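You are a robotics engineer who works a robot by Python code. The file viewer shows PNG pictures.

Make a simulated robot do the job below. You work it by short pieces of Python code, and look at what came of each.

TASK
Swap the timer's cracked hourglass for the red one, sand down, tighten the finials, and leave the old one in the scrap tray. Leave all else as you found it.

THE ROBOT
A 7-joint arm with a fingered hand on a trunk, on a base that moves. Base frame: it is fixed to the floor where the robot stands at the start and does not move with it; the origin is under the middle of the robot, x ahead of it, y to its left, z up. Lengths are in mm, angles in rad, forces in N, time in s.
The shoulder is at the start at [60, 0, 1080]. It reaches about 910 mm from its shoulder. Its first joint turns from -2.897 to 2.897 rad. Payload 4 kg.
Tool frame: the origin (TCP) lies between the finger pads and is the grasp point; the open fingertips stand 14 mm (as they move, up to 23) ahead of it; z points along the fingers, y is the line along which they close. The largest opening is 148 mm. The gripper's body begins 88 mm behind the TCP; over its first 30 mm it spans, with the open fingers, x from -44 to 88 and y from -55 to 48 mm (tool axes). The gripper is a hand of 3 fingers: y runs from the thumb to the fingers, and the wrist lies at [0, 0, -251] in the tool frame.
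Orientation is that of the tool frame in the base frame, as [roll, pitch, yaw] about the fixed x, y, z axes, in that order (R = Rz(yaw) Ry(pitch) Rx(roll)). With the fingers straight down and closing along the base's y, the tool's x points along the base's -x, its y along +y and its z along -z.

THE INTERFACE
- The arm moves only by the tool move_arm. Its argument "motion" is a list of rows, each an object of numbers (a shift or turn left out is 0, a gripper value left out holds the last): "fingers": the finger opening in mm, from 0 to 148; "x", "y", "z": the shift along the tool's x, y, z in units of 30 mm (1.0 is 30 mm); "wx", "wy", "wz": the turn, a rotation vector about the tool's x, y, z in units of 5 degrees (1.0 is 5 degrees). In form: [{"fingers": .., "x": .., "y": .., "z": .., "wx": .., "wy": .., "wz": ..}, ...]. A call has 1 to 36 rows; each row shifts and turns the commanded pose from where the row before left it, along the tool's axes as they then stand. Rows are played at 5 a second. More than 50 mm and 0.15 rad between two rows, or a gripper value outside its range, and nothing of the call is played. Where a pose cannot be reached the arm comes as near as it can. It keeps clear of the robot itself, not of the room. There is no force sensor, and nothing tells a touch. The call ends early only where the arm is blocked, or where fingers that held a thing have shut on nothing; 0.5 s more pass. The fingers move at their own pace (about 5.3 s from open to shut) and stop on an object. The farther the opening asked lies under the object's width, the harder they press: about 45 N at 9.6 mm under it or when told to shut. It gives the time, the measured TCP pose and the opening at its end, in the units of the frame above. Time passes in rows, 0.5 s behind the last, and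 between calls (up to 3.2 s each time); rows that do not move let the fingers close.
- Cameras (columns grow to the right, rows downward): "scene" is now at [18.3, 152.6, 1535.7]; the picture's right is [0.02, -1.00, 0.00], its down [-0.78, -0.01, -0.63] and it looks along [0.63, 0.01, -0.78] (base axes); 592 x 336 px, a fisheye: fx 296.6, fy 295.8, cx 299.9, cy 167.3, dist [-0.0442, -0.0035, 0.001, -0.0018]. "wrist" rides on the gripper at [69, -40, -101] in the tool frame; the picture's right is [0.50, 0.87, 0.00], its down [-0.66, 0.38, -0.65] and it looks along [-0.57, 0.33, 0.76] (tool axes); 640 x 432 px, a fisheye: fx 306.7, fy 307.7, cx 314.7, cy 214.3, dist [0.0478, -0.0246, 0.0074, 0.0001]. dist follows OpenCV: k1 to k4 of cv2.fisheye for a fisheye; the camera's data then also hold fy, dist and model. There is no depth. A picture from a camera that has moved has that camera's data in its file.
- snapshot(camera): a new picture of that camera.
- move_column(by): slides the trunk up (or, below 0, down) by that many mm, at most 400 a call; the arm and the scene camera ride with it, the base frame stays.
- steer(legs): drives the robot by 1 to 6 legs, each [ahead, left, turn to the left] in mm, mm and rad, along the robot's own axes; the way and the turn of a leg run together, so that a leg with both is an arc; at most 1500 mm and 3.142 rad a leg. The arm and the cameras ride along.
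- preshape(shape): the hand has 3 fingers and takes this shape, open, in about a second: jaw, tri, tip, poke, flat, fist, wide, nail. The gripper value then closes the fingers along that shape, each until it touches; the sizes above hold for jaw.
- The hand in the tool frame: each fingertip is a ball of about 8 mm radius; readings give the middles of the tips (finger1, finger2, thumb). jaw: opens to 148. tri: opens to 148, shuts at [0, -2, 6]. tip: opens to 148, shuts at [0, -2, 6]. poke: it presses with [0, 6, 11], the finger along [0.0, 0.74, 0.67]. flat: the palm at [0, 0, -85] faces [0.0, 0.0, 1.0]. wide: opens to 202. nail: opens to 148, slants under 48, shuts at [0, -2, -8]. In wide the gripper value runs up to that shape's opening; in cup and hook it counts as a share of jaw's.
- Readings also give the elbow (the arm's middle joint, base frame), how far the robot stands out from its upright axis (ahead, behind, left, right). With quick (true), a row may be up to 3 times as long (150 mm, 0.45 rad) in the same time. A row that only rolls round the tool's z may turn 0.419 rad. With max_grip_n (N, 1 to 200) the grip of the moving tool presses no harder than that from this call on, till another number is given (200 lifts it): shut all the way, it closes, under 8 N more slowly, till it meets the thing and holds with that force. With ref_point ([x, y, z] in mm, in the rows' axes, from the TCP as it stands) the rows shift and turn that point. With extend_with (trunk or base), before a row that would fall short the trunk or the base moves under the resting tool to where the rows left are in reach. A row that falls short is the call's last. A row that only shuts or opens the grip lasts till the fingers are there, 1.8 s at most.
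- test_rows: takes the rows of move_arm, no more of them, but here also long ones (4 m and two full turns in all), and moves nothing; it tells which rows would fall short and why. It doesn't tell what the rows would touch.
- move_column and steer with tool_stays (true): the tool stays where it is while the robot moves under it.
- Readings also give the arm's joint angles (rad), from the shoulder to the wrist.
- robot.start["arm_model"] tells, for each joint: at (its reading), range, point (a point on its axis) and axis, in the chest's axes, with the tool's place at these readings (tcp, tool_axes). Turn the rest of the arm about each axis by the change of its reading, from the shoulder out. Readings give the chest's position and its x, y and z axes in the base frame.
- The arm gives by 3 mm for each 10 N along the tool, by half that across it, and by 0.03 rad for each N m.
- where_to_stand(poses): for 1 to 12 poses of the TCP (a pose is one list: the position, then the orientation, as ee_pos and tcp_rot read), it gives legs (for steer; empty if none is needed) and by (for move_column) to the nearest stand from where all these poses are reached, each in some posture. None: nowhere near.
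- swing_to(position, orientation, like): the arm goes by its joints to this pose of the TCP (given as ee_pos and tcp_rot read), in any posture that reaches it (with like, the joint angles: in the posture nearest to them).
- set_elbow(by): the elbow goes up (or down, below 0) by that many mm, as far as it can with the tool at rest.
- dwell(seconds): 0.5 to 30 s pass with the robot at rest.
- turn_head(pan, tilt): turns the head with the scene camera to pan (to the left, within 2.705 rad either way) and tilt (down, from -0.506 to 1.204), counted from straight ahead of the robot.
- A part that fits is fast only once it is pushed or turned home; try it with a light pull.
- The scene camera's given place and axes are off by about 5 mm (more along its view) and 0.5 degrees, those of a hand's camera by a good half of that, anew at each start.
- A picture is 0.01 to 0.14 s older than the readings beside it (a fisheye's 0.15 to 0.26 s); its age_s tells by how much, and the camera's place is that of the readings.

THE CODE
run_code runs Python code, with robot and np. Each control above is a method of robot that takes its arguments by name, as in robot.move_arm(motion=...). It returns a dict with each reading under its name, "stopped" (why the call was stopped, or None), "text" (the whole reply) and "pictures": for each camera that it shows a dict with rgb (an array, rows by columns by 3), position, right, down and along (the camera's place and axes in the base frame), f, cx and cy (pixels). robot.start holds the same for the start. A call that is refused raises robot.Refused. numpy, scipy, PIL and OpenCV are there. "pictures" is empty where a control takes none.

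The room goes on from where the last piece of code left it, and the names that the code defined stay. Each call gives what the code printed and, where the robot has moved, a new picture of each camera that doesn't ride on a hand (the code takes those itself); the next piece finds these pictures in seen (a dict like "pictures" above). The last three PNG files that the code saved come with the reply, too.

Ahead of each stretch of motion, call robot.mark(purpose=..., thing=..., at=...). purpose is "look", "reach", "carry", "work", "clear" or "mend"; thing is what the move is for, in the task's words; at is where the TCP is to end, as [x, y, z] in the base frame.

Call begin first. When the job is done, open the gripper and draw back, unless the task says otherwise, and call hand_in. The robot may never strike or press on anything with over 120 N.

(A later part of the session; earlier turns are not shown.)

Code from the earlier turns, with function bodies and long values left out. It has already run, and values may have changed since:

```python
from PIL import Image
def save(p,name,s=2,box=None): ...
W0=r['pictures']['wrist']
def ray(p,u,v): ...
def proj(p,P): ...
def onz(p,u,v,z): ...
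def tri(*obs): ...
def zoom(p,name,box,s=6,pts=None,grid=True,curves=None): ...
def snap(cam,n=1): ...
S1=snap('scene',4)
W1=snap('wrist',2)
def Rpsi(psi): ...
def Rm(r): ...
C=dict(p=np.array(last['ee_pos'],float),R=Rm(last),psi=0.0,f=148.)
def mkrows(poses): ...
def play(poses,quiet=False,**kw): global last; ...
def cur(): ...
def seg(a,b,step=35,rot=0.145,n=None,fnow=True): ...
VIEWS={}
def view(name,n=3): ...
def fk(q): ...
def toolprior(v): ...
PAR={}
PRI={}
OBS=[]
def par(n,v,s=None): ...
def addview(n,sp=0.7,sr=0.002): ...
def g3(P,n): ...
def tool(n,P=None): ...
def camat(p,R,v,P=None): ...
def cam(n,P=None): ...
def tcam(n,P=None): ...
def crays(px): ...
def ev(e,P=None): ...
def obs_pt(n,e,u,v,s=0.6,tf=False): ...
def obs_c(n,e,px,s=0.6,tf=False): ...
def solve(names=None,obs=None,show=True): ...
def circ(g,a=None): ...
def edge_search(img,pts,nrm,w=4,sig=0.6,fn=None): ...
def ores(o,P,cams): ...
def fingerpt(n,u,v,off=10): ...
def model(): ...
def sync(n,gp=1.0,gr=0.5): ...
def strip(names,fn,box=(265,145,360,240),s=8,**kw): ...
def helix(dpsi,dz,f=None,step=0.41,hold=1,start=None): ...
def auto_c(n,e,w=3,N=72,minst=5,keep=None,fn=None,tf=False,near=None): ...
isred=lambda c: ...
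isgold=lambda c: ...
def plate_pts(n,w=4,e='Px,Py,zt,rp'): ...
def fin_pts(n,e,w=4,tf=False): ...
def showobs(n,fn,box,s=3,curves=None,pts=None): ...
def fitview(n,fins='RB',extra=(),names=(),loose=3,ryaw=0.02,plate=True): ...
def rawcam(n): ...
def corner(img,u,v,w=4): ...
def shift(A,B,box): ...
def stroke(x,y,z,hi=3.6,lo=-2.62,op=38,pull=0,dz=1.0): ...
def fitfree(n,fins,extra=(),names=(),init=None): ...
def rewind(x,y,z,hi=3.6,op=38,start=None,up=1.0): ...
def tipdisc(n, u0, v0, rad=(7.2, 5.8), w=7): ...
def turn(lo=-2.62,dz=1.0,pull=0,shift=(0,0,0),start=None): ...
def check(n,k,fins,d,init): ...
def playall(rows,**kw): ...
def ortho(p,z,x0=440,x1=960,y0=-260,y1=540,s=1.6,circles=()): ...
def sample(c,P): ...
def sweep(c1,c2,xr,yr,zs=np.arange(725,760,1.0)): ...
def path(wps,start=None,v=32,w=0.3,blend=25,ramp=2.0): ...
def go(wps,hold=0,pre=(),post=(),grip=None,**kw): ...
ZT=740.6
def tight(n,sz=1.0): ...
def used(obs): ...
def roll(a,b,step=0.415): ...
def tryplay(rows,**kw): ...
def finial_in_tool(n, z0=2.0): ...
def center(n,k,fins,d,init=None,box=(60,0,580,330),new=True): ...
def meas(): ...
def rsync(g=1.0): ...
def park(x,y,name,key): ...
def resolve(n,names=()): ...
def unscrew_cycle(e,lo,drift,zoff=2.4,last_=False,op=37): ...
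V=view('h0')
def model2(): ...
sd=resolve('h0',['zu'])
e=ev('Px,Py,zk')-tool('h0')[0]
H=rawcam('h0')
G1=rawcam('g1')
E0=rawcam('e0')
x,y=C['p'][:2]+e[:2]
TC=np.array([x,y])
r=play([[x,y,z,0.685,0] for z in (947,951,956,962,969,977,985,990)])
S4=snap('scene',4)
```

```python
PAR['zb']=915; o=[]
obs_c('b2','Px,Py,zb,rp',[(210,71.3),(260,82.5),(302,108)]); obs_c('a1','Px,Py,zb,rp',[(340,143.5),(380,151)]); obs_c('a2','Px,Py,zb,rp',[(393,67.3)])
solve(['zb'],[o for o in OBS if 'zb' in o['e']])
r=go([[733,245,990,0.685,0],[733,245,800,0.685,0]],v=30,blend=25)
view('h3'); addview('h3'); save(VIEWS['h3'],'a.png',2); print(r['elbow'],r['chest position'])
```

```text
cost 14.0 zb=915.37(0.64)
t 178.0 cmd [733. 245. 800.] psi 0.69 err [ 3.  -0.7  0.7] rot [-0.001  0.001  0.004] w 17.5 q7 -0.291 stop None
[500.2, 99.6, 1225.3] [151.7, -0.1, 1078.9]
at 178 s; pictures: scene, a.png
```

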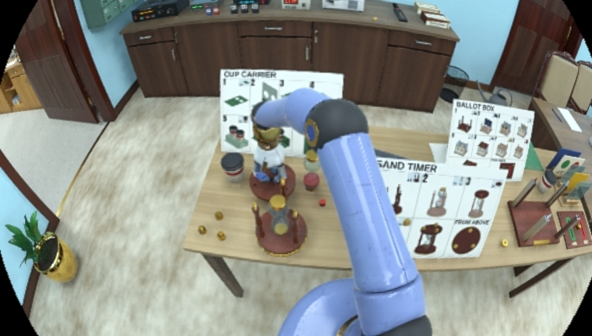

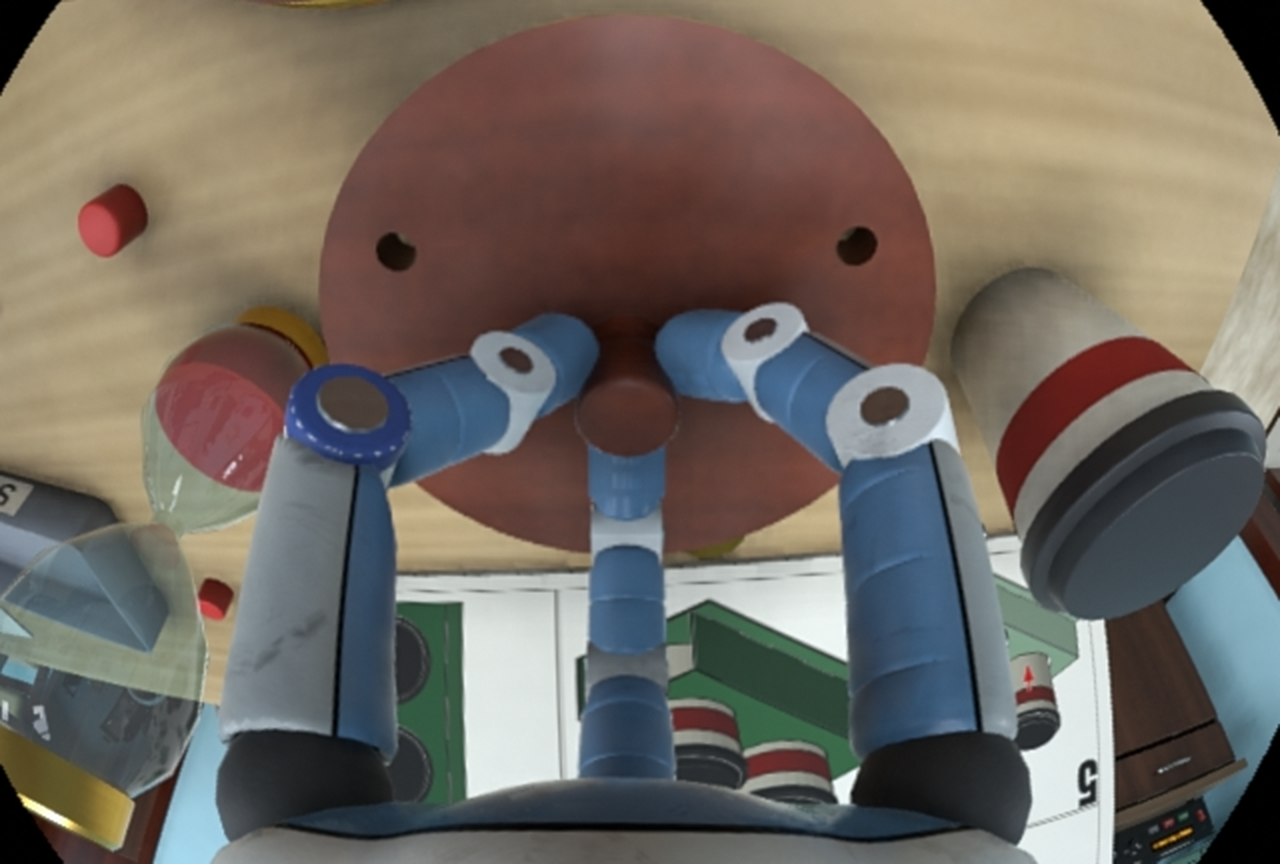

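```python
rsync(0.6)
r=play([[733,245,z,0.685,0] for z in (790,781,775,771.5,769)])
view('h4'); addview('h4'); print(tool('h4')[0],r['fingertips'])
strip(['h3','h4'],'a.png',box=(130,0,500,340),s=2.5)
```

```text
t 179.3 cmd [733. 245. 769.] psi 0.69 err [-0.7 -0.6  2.3] rot [-0.    -0.001  0.001] w 17.6 q7 -0.283 stop None
[732.8   243.596 771.147] [[13.8, 8.6, 6.3], [-13.2, 7.7, 5.6], [0.0, -15.3, 6.0]]
at 179 s; pictures: scene, a.png
```

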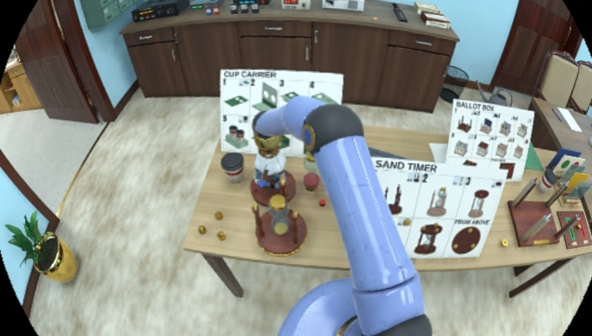

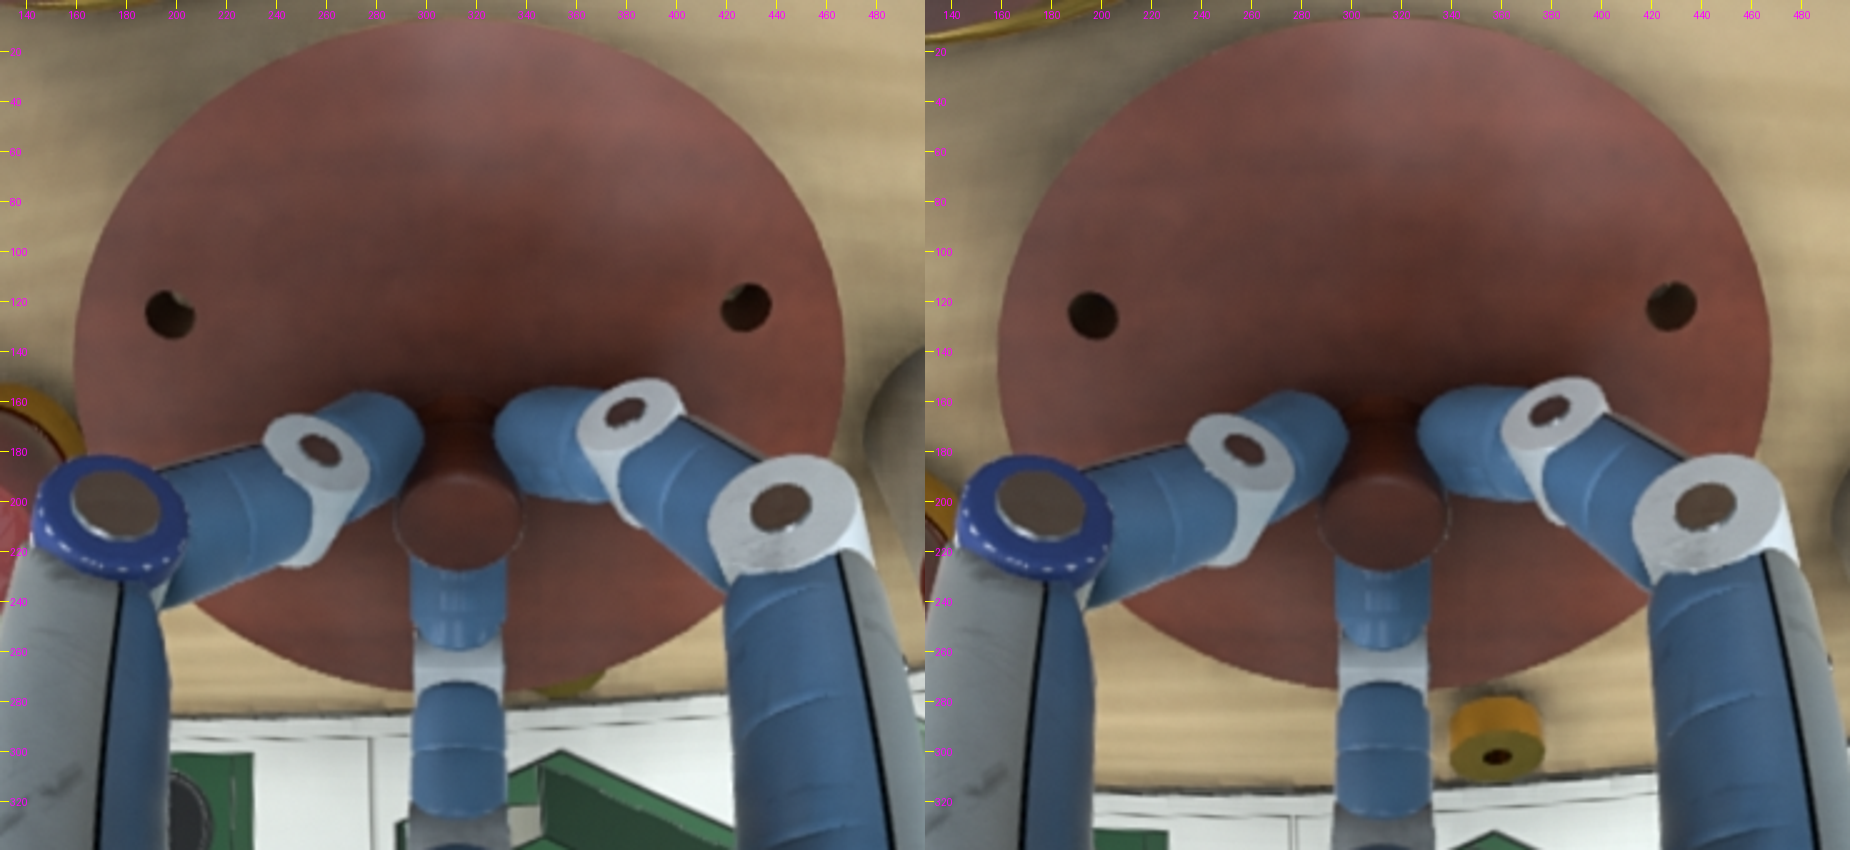

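```python
robot.mark(purpose='clear',thing="timer's top plate",at=[733,245,900])
r=play([[733,245,769,0.685,34]]); view('h5'); addview('h5'); print(tool('h5')[0])
robot.mark(purpose='reach',thing='cracked hourglass',at=[568,209,923])
r=go([[733,245,880,0.72,54],[725,243,985,1.1,54],[568.1,209,990,1.74,54],[568.1,209,962,1.74,54]],hold=1,blend=40,v=36)
V=view('i0'); addview('i0'); print(tool('i0')[0],r['elbow'])
zoom(cam('i0'),'a.png',(160,0,470,300),4,pts=[[568.1,209,z] for z in (915,920,925)]); strip(['h4','h5'],'b.png',box=(130,0,500,340),s=2)
```

```text
t 180.5 cmd [733. 245. 769.] psi 0.69 err [-0.1 -1.2  0.6] rot [-0.001 -0.     0.002] w 33.7 q7 -0.283 stop None
[732.744 243.203 769.828]
t 183.5 cmd [568.1 209.  962. ] psi 1.74 err [-1.  -0.8  0.9] rot [ 0.001 -0.002 -0.005] w 53.8 q7 0.737 stop None
[566.746 207.354 963.268] [336.0, 59.5, 1391.3]
at 184 s; pictures: scene, a.png, b.png
```

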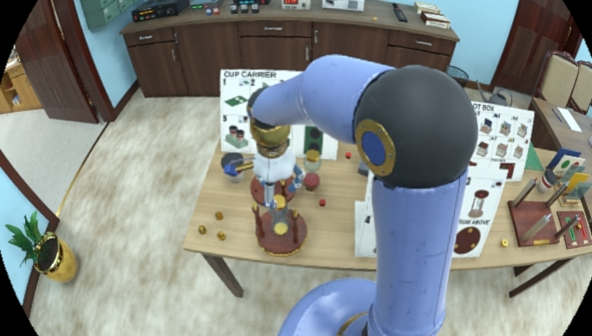

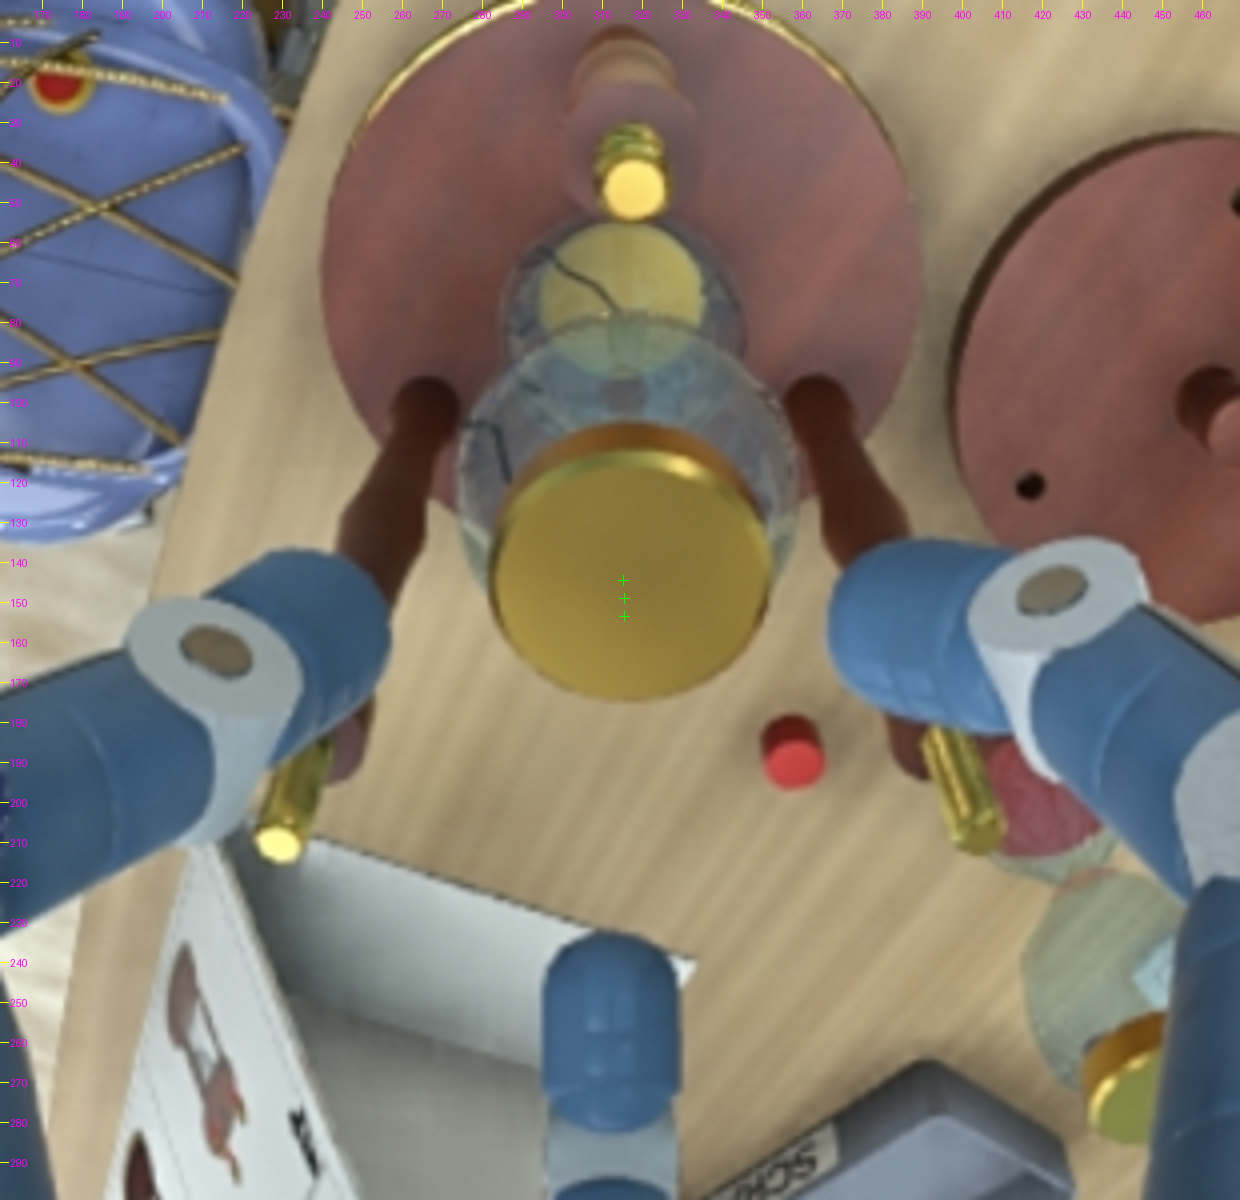

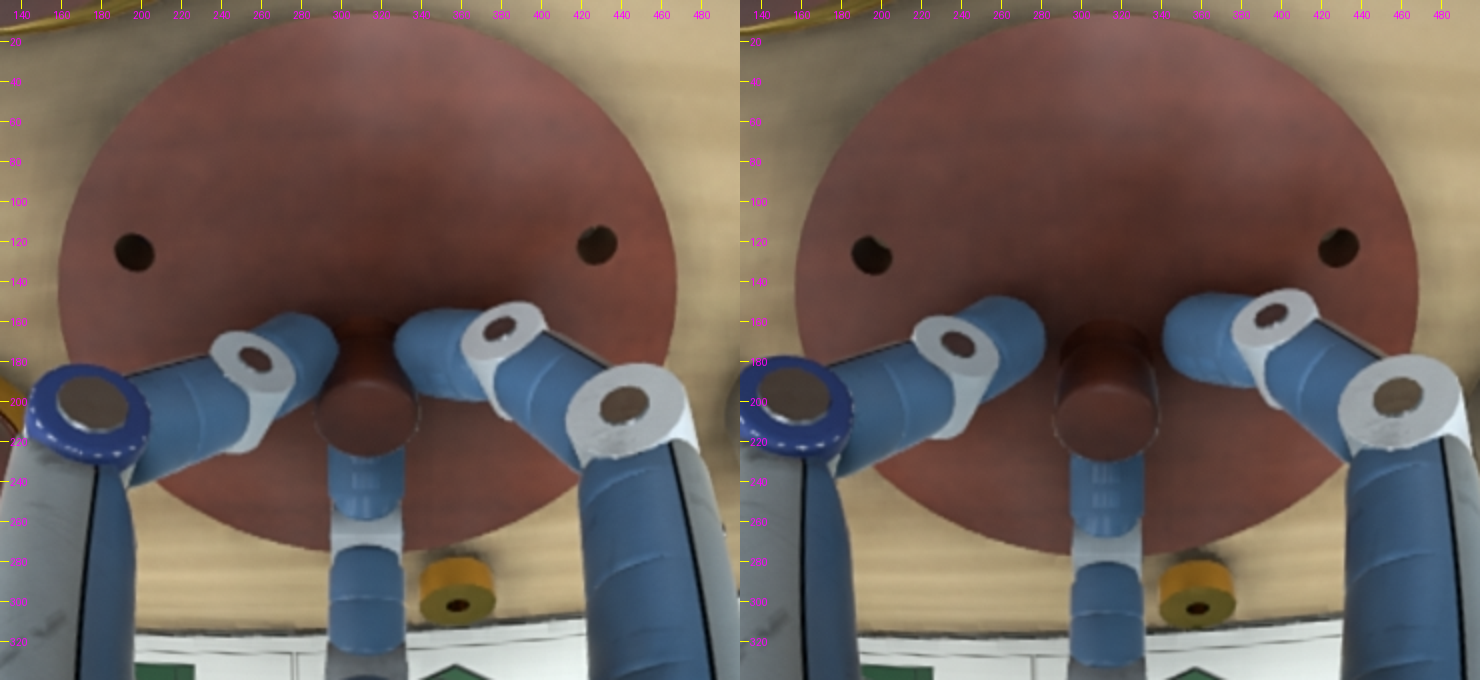

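```python
def loose(n,sp=8,sy=0.1,sz=1.5):
    for i in range(2): PRI[n+'.p%d'%i]=(0,sp)
    PRI[n+'.r2']=(0,sy); tight(n,sz)
n='i0'; loose(n); PAR['i0.p0']=3.8;PAR['i0.p1']=-3.6;PAR['i0.r2']=0.037
obs_pt(n,'Lx,Ly,zu',317.7,46.7);obs_pt(n,'Rx,Ry,zu',229,210.5);obs_pt(n,'Bx,By,zu',403,208.5,1)
par('gx',0,0.5);par('gy',0,0.5);par('zg',915);par('rg',19);par('zg2',905);par('zg0',770);par('zbt',765);par('rbt',73)
obs_c(n,'Px+gx,Py+gy,zg,rg',[(282,145),(352.7,143),(317,174.8),(318,111.7),(293,166.5),(342,166.5)])
obs_c(n,'Px+gx,Py+gy,zg2,rg',[(317,104.7)])
obs_c(n,'Px,Py,zbt,rbt',[(239.3,65),(389.7,65),(248,102),(380,104),(270,124.5),(360,125.3),(268,16.5),(364,16)],1)
obs_c(n,'Px+gx,Py+gy,zg0,rg',[(294.3,73),(335,73),(315,93)],1)
sd=resolve(n,['gx','gy','zg','rg','zg2','zg0','zbt','rbt']); print({k:(round(PAR[k],2),round(sd[k],2)) for k in sd}); print(tool(n)[0],ev('Px+gx,Py+gy,zg')-tool(n)[0])
# red glass
par('Gx',738);par('Gy',121);par('Gz',897)
def redshow(fn):
    ims=[]
    for n in ('a1','a2','h0','i0','h3','e0'):
        c=cam(n) if n[0]=='a' else rawcam(n); u,v=proj(c,ev('Gx,Gy,Gz') if n not in('h3','e0') else [PAR['Gx'],PAR['Gy'],760])[0].astype(int)
        ims.append(zoom(c,'tmp.jpg',(u-40,v-40,u+40,v+40),7,curves=[circ(ev('Gx,Gy,Gz,rg')),circ([PAR['Gx'],PAR['Gy'],ZT,PAR['rg']])]))
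    M=Image.new('RGB',(1680,1120)); [M.paste(m,(560*(i%3),560*(i//3))) for i,m in enumerate(ims)]; M.save(fn)
redshow('b.png'); save(VIEWS['i0'],'a.png',2)
```

```text
{'i0.p0': (np.float64(3.14), np.float64(0.21)), 'i0.p1': (np.float64(-3.67), np.float64(0.29)), 'i0.p2': (np.float64(2.12), np.float64(0.59)), 'i0.r0': (np.float64(0.0), np.float64(0.0)), 'i0.r1': (np.float64(-0.0), np.float64(0.0)), 'i0.r2': (np.float64(0.04), np.float64(0.0)), 'gx': (np.float64(0.26), np.float64(0.31)), 'gy': (np.float64(0.11), np.float64(0.47)), 'zg': (np.float64(917.21), np.float64(1.14)), 'rg': (np.float64(19.41), np.float64(0.22)), 'zg2': (np.float64(906.72), np.float64(1.53)), 'zg0': (np.float64(770.42), np.float64(3.89)), 'zbt': (np.float64(771.36), np.float64(3.02)), 'rbt': (np.float64(71.76), np.float64(0.85))}
[569.881 203.688 965.389] [  2.352   1.825 -48.174]
at 184 s; pictures: b.png, a.png
```

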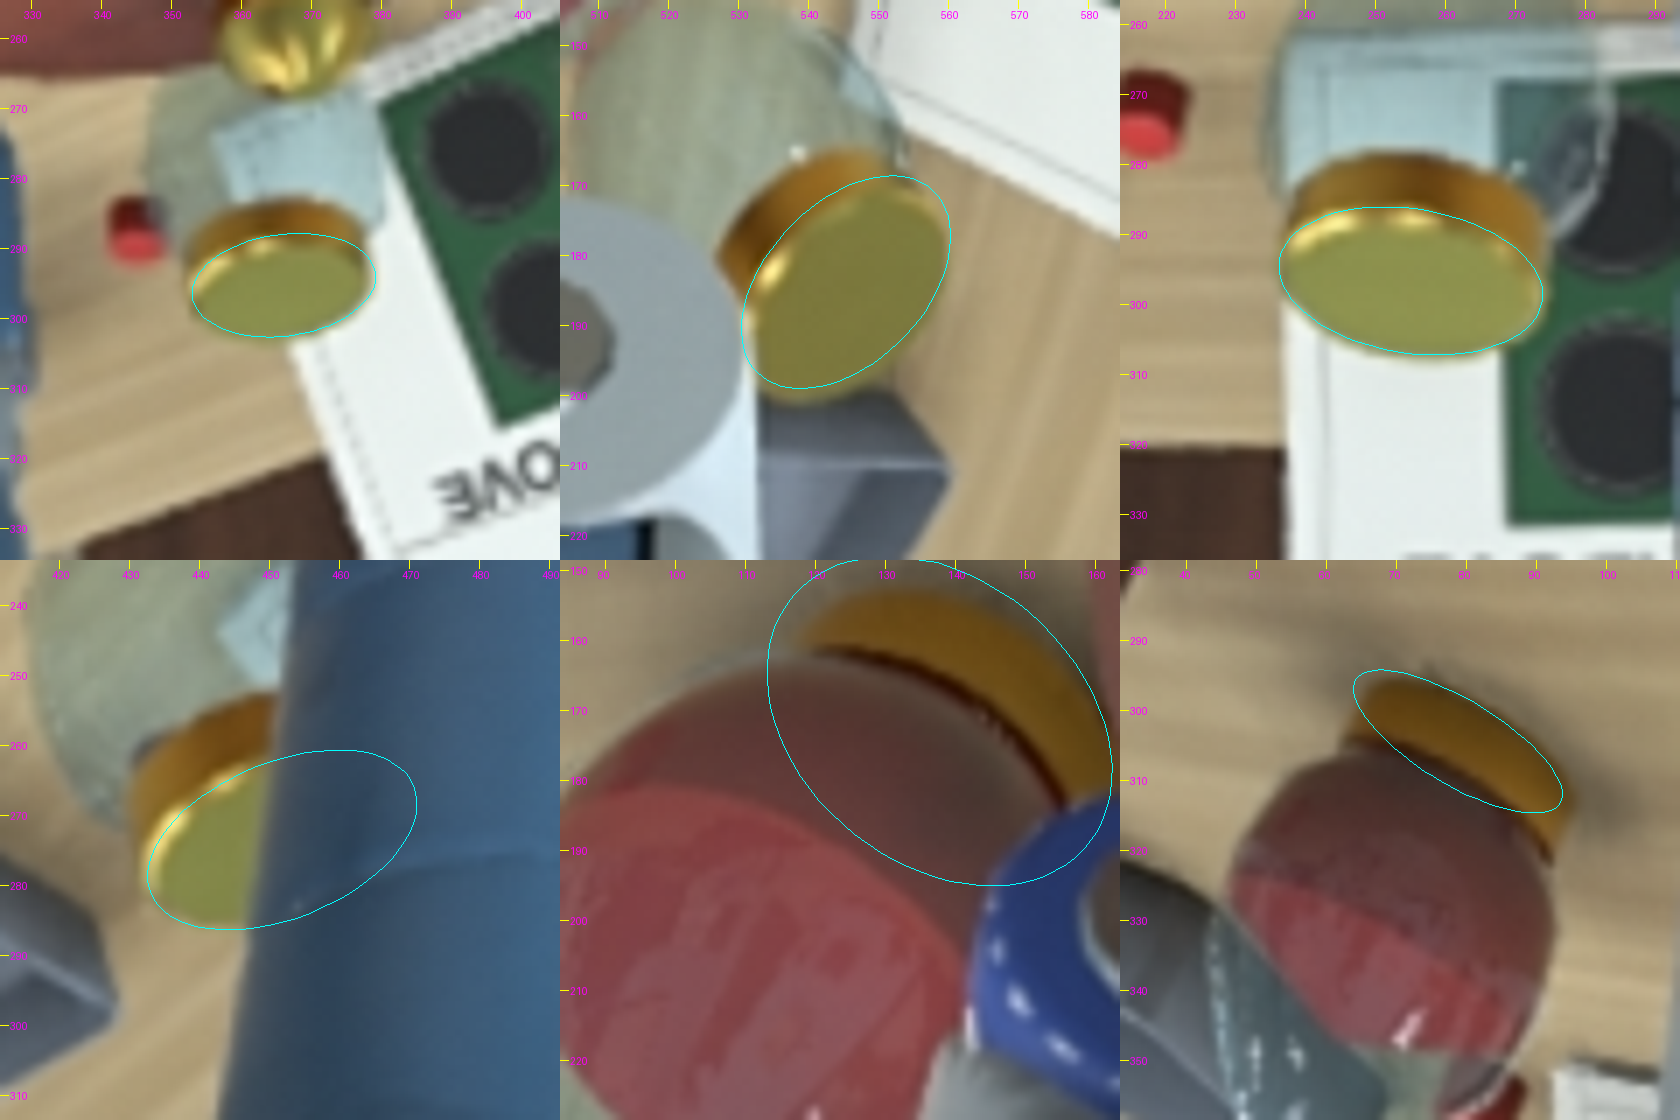

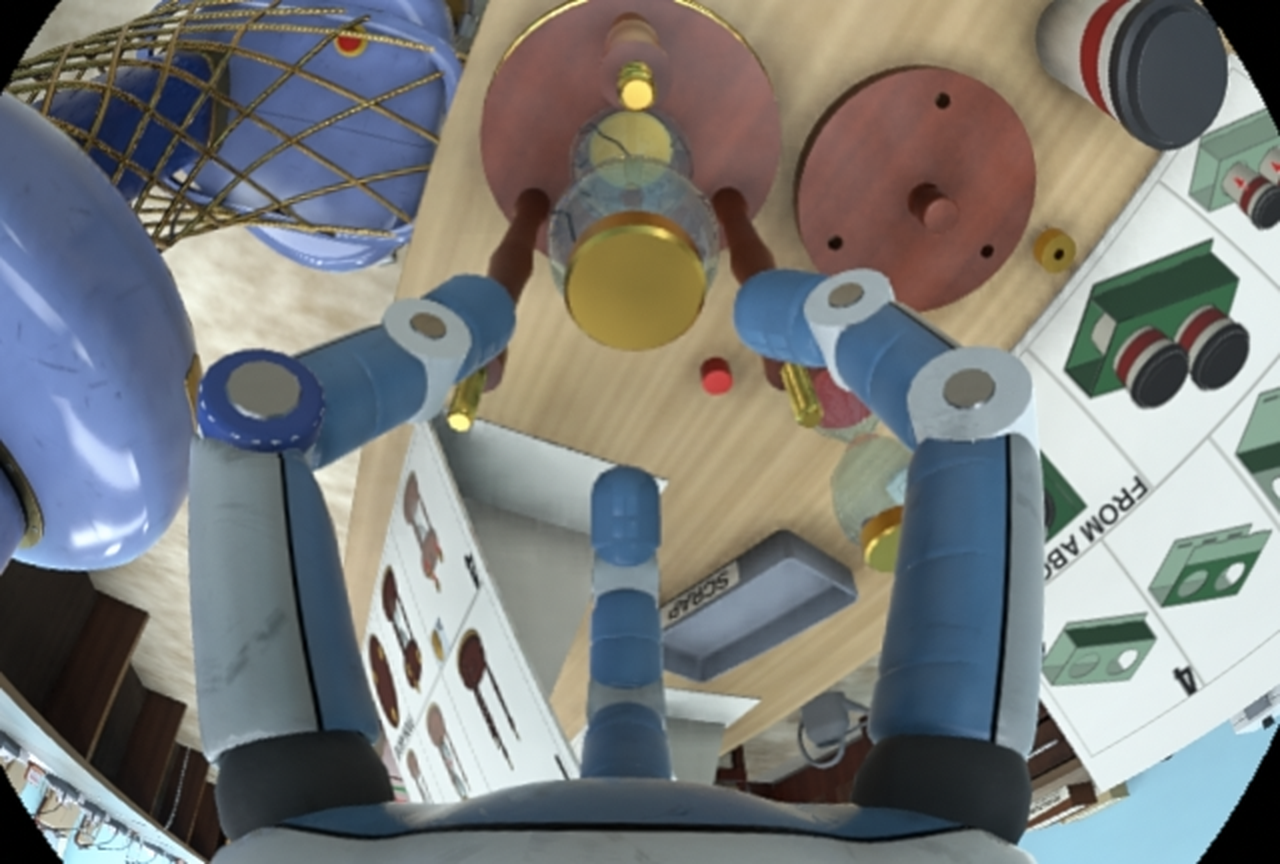

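```python
e=ev('Px+gx,Py+gy,zg')-tool('i0')[0]; x,y=C['p'][:2]+0.8*e[:2]
r=play([[x,y,z,1.74,52] for z in (953,940,929,922,918.5)])
V=view('i1'); addview('i1'); print(tool('i1')[0])
n='i1'; loose(n); PAR[n+'.p0']=3.3;PAR[n+'.p1']=-3.6;PAR[n+'.r2']=0.037
def studs(): return np.array([ev(k+'x,'+k+'y,zu') for k in 'LRB'])
print(proj(cam(n),studs()))
zoom(cam(n),'a.png',(160,0,470,310),4,pts=studs(),curves=[circ(ev('Px+gx,Py+gy,zg,rg')),circ(ev('Px+gx,Py+gy,zg2,rg'))])
```

```text
t 184.9 cmd [569.982 210.46  918.5  ] psi 1.74 err [-2.182  0.54   1.7  ] rot [ 0.002  0.    -0.002] w 52.2 q7 0.749 stop None
[568.176 210.513 920.368]
[[309.021  83.921]
 [205.987 277.624]
 [418.453 277.087]]
at 185 s; pictures: scene, a.png
```

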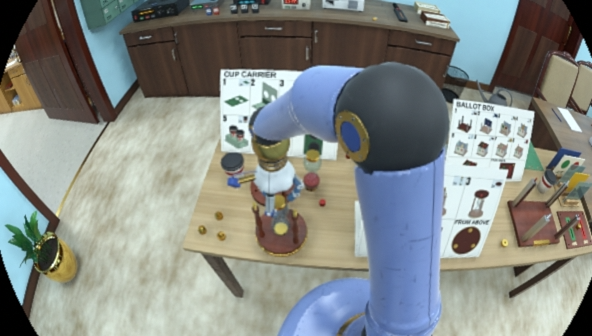

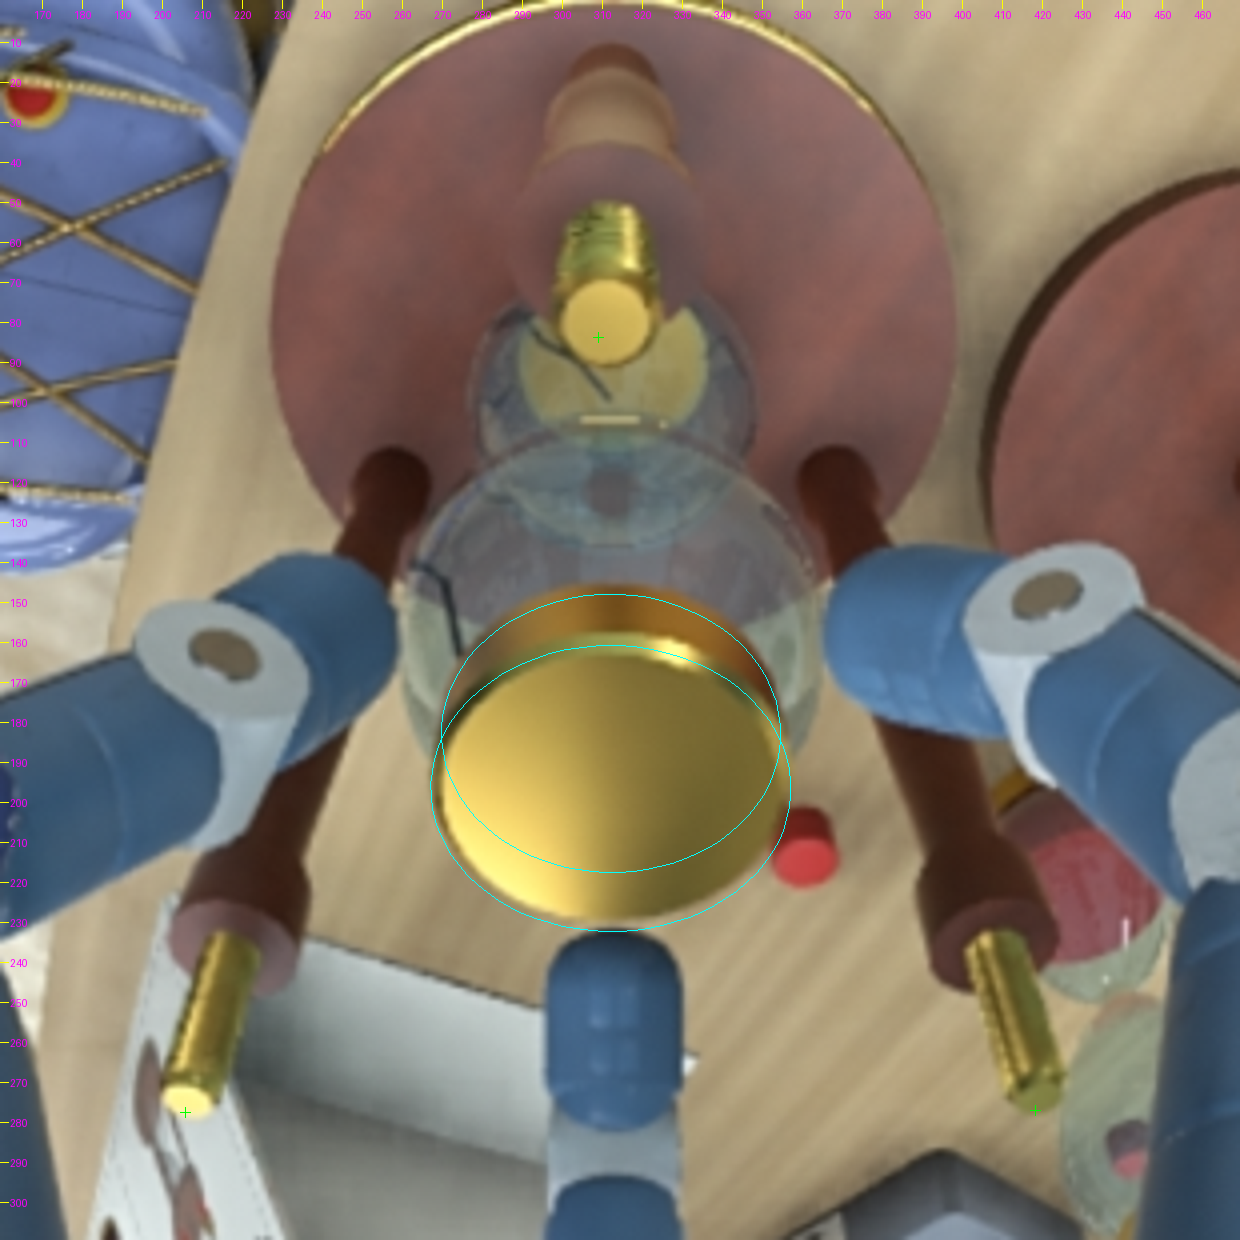

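```python
n='i1'
obs_pt(n,'Lx,Ly,zu',311,80);obs_pt(n,'Rx,Ry,zu',206.7,274.7);obs_pt(n,'Bx,By,zu',418.5,272.7,1)
obs_c(n,'Px+gx,Py+gy,zg,rg',[(267.5,195),(356.5,195),(312,229.7),(313,157.3)])
obs_c(n,'Px+gx,Py+gy,zg2,rg',[(313,145)])
obs_c(n,'Px,Py,zbt,rbt',[(226.7,80),(398.7,80),(237,119),(388,121)],1)
nm=[v+'.%s%d'%(a,i) for v in('i0','i1') for a in 'pr' for i in range(3)]+['gx','gy','zg','rg','zg2','zg0','zbt','rbt','zu']
PRI['zu']=(938.2,0.5)
sd=solve(nm,[o for o in OBS if o['n'] in('i0','i1')]); e=ev('Px+gx,Py+gy,zg')-tool(n)[0]; print(g3(PAR,n+'.p'),g3(PAR,n+'.r'),e)
I0=rawcam('i0'); A1c=cam('a1')
print('far-left top',tri((I0,428,298),(H,188,293),(cam('a2'),560,210.5)))
for z in (770,776):
    print(z,[onz(I0,u,v,z)[:2] for u,v in [(394,279),(428,298),(349,341.5)]],onz(H,77,240,z)[:2],onz(H,97,276,z)[:2])
print('bottom',onz(I0,391,264.5,ZT),onz(H,84,226,ZT))
ortho(I0,775,x0=660,x1=940,y0=-300,y1=40,s=3.2).save('a.png')
print(robot.test_rows(motion=mkrows([[568,209,1110,1.74,0],[735,30,1110,1.74,0],[800,-128,1000,1.74,0],[800,-128,905,1.74,0]]))['text'])
```

```text
cost 10.8 gx=0.04(0.24) gy=0.03(0.43) zg=916.92(0.91) rg=19.40(0.16) zg2=906.38(1.06) zg0=770.08(3.66) zbt=770.64(2.65) rbt=72.06(0.79) zu=937.91(0.49)
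[ 3.322 -4.43   0.929] [ 0.    -0.001  0.04 ] [ 0.52  -0.648 -4.381]
far-left top (array([881.716, -68.335, 778.103]), [2.4, 1.7, 0.9])
770 [array([795.541, -42.279]), array([888.78 , -74.362]), array([ 820.818, -270.973])] [ 734.604 -236.087] [ 831.463 -264.718]
776 [array([790.329, -35.639]), array([881.665, -67.067]), array([ 815.091, -259.664])] [ 729.708 -226.878] [ 824.631 -254.936]
bottom [794.913 -40.976 740.6  ] [ 729.109 -233.12   740.6  ]
every row is in reach
fingertips at the last pose, as now bent (base frame): [[820.0, -102.0, 900.0], [809.0, -161.0, 900.0], [764.0, -123.0, 900.0]]
at 185 s; pictures: scene, a.png
```

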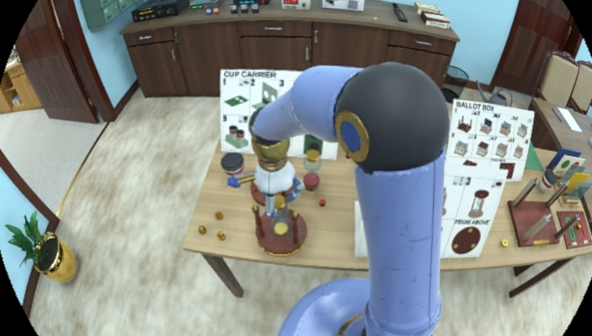

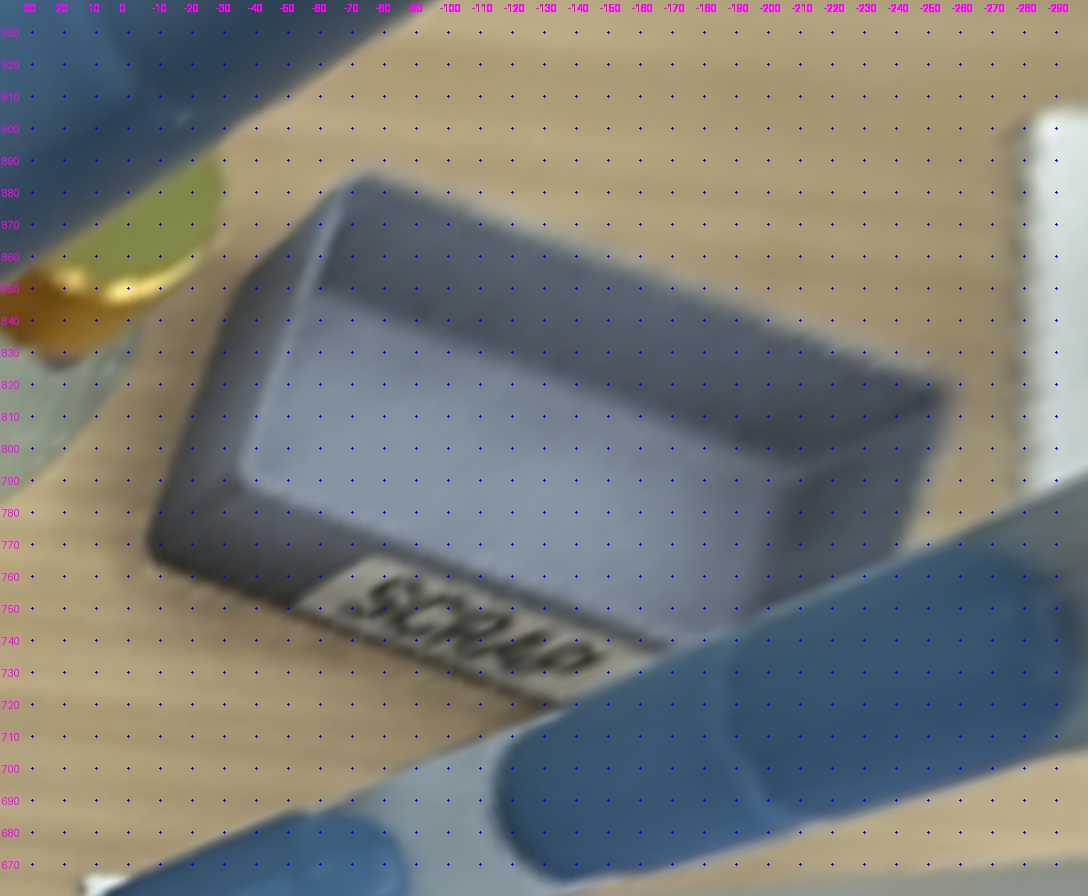

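```python
a=cur()+[0.5,-0.6,-1.2,0,0]; g=a.copy(); g[4]=0
r=play([a+[0,0,0,0,-7],g],max_grip_n=12)
view('i2'); addview('i2'); print(tool('i2')[0],r['fingertips'])
robot.mark(purpose='carry',thing='cracked hourglass',at=[817,-110,905])
r=play([g+[0,0,dz,0,0] for dz in (3,8,15,25,38,50,55)])
view('i3'); addview('i3'); print(tool('i3')[0],r['fingertips'])
strip(['i2','i3'],'a.png',box=(170,0,460,300),s=3)
S5=snap('scene',4); zoom(S5,'b.png',(215,130,345,265),7)
```

```text
t 186.3 cmd [570.482 209.86  917.3  ] psi 1.74 err [-1.982 -0.16   1.4  ] rot [ 0.002  0.    -0.002] w 37.1 q7 0.747 stop None
[569.314 209.253 918.468] [[21.1, 12.2, 4.7], [-22.3, 13.0, 4.9], [-0.5, -25.2, 5.1]]
t 188.2 cmd [570.482 209.86  972.3  ] psi 1.74 err [-1.982 -1.16  -0.3  ] rot [ 0.002 -0.002 -0.002] w 37.1 q7 0.735 stop None
[568.601 208.55  972.493] [[21.1, 12.2, 4.7], [-22.3, 13.0, 4.9], [-0.5, -25.2, 5.1]]
at 188 s; pictures: scene, a.png, b.png
```

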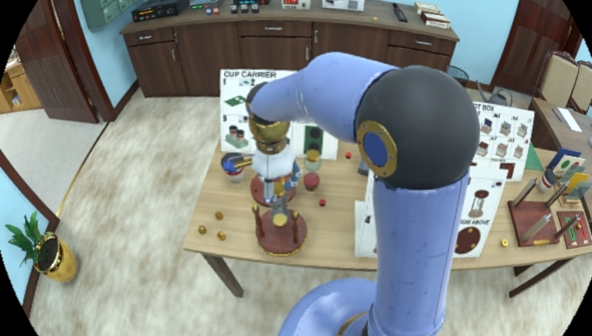

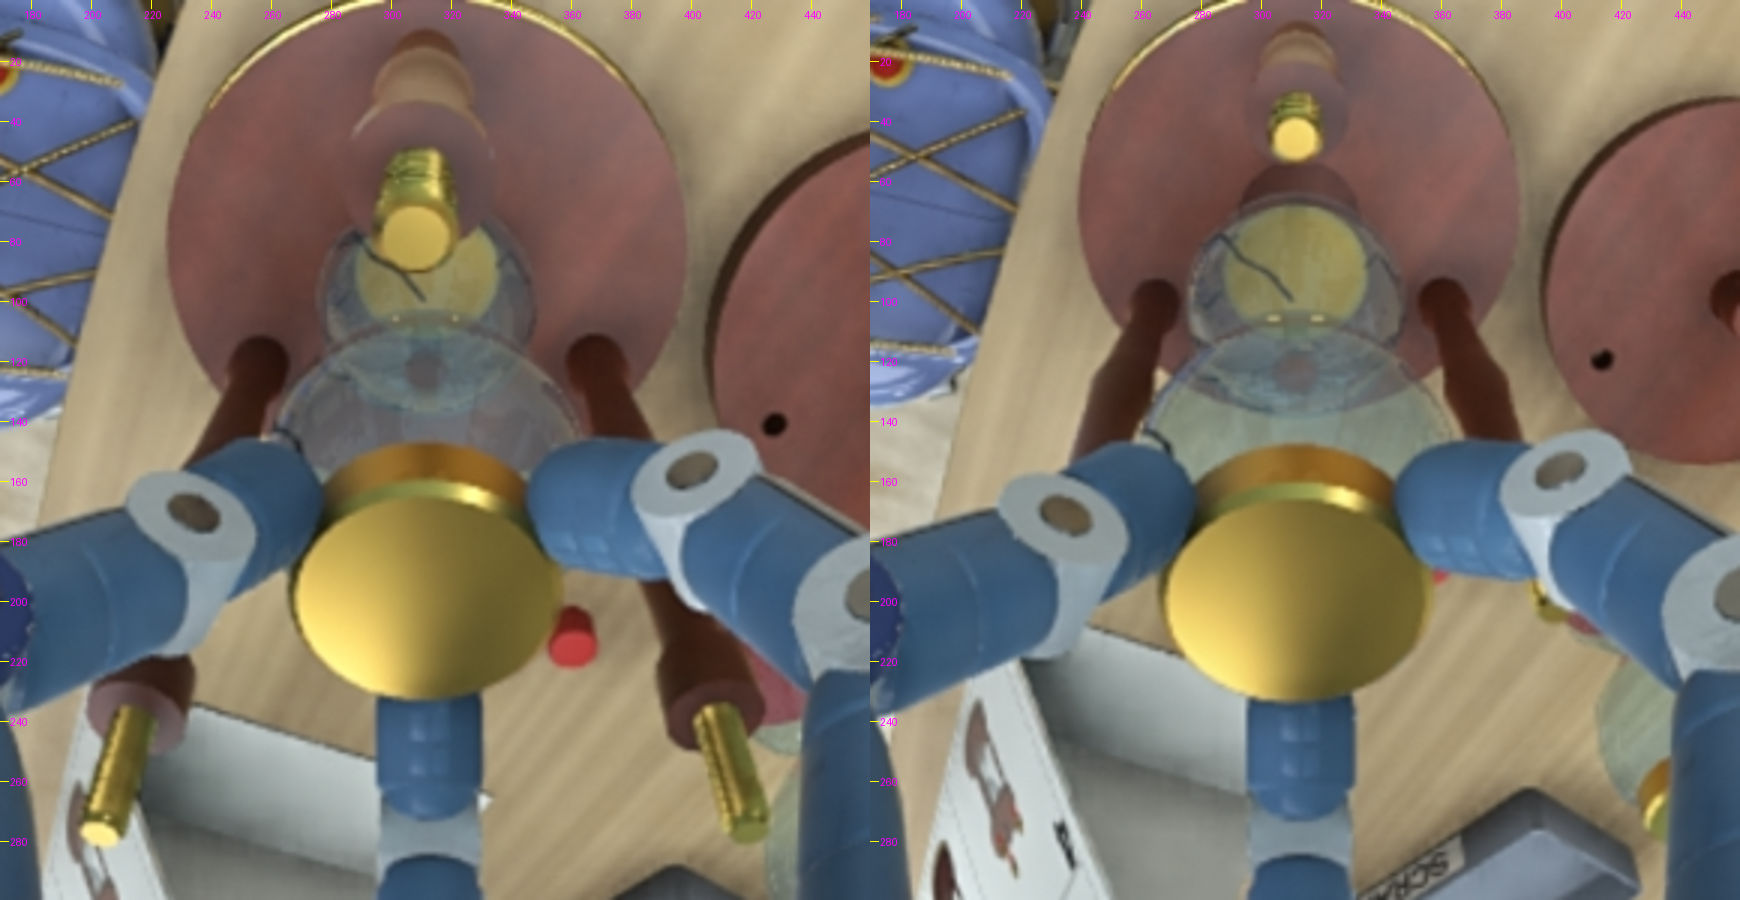

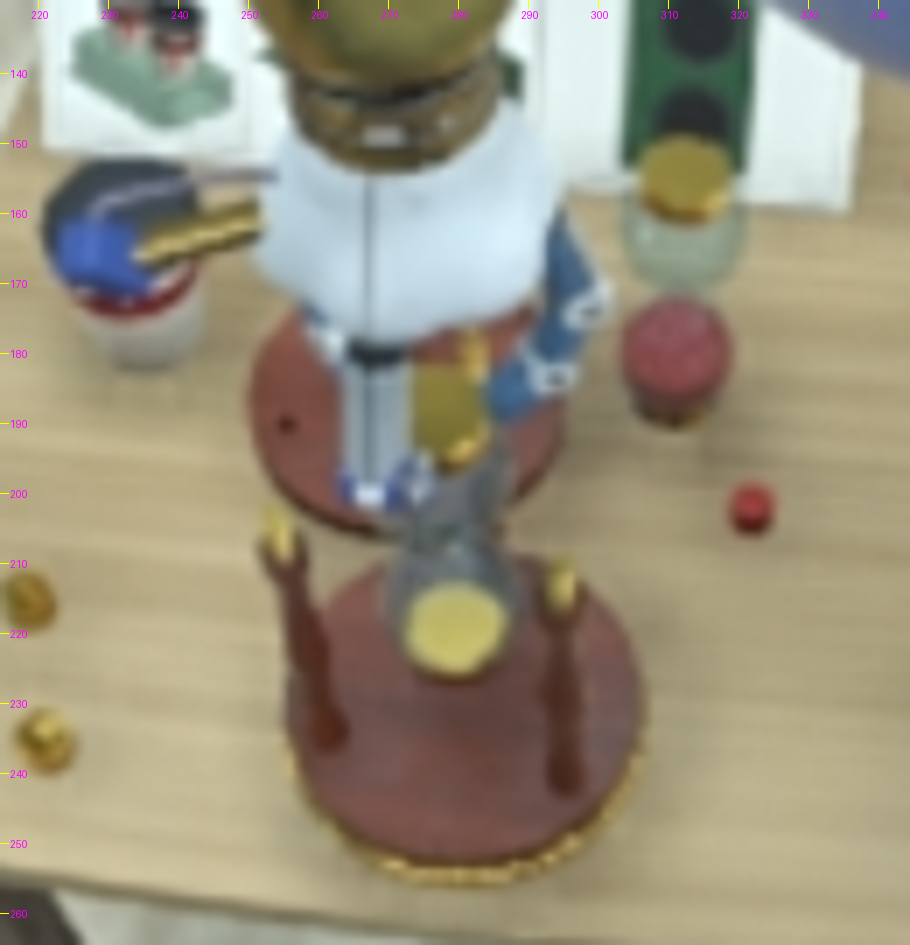

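```python
rsync(0.7); a=cur()
r=go([[a[0],a[1],1122,1.74,0],[752,22,1108,1.74,0],[817,-110,1020,1.74,0],[817,-110,935,1.74,0]],v=30,blend=18,hold=1)
view('j0'); addview('j0'); print(tool('j0')[0],r['fingertips'],r['elbow'],r['chest position'])
zoom(cam('j0'),'a.png',(100,0,520,300),3.4,curves=[circ([817,-110,743.5,19.4])])
```

```text
t 193.4 cmd [ 817. -110.  935.] psi 1.74 err [-2.3  2.   1. ] rot [ 0.002  0.    -0.002] w 37.1 q7 -0.03 stop None
[ 815.155 -109.086  936.642] [[21.1, 12.2, 4.7], [-22.3, 13.0, 4.9], [-0.5, -25.2, 5.1]] [500.6, -45.8, 1247.1] [151.7, -0.2, 1078.9]
at 193 s; pictures: scene, a.png
```

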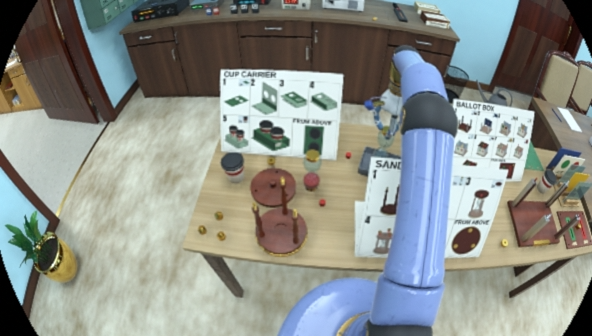

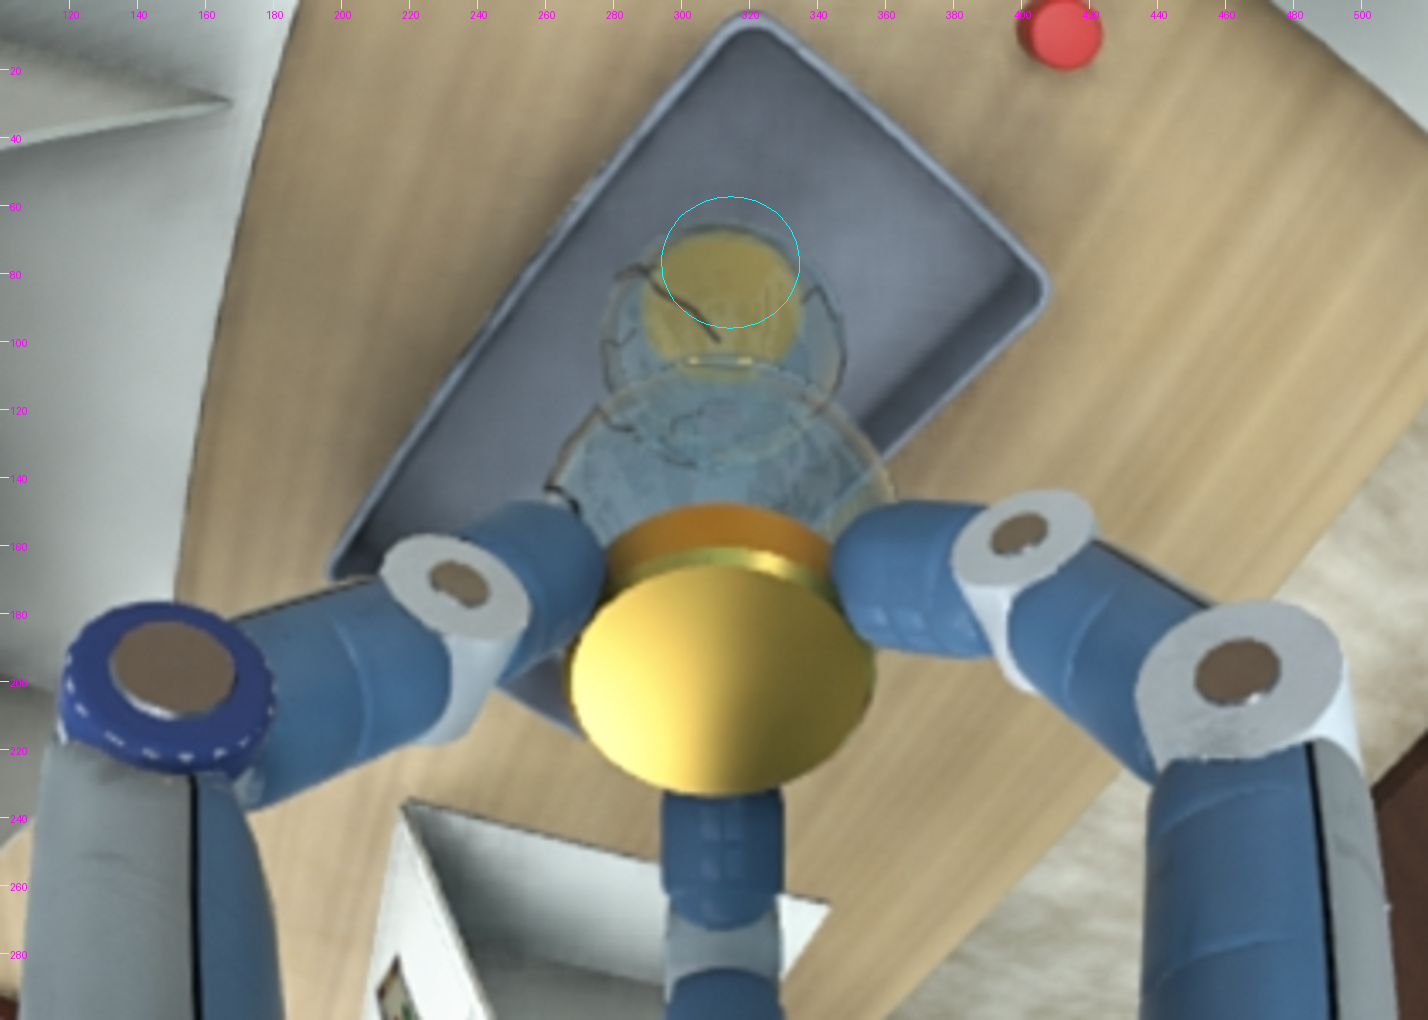

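```python
r=play([[815,-116,z,1.74,0] for z in (925,914,907,903,900.5,899)])
view('j1'); addview('j1'); print(tool('j1')[0],r['fingertips'])
print('cap shift',shift(VIEWS['j0'],VIEWS['j1'],(280,140,345,170)),'bottom',shift(VIEWS['j0'],VIEWS['j1'],(283,66,340,104)))
strip(['j0','j1'],'a.png',box=(240,50,385,245),s=6)
```

```text
t 194.8 cmd [ 815. -116.  899.] psi 1.74 err [-1.6 -0.3  5.4] rot [ 0.    -0.005 -0.001] w 37.3 q7 -0.044 stop None
[ 813.646 -116.597  903.755] [[21.1, 12.2, 4.7], [-22.3, 13.0, 4.9], [-0.5, -25.2, 5.1]]
cap shift (array([-0.54,  0.4 ]), 0.943) bottom (array([-0.33, -0.28]), 0.907)
at 195 s; pictures: scene, a.png
```

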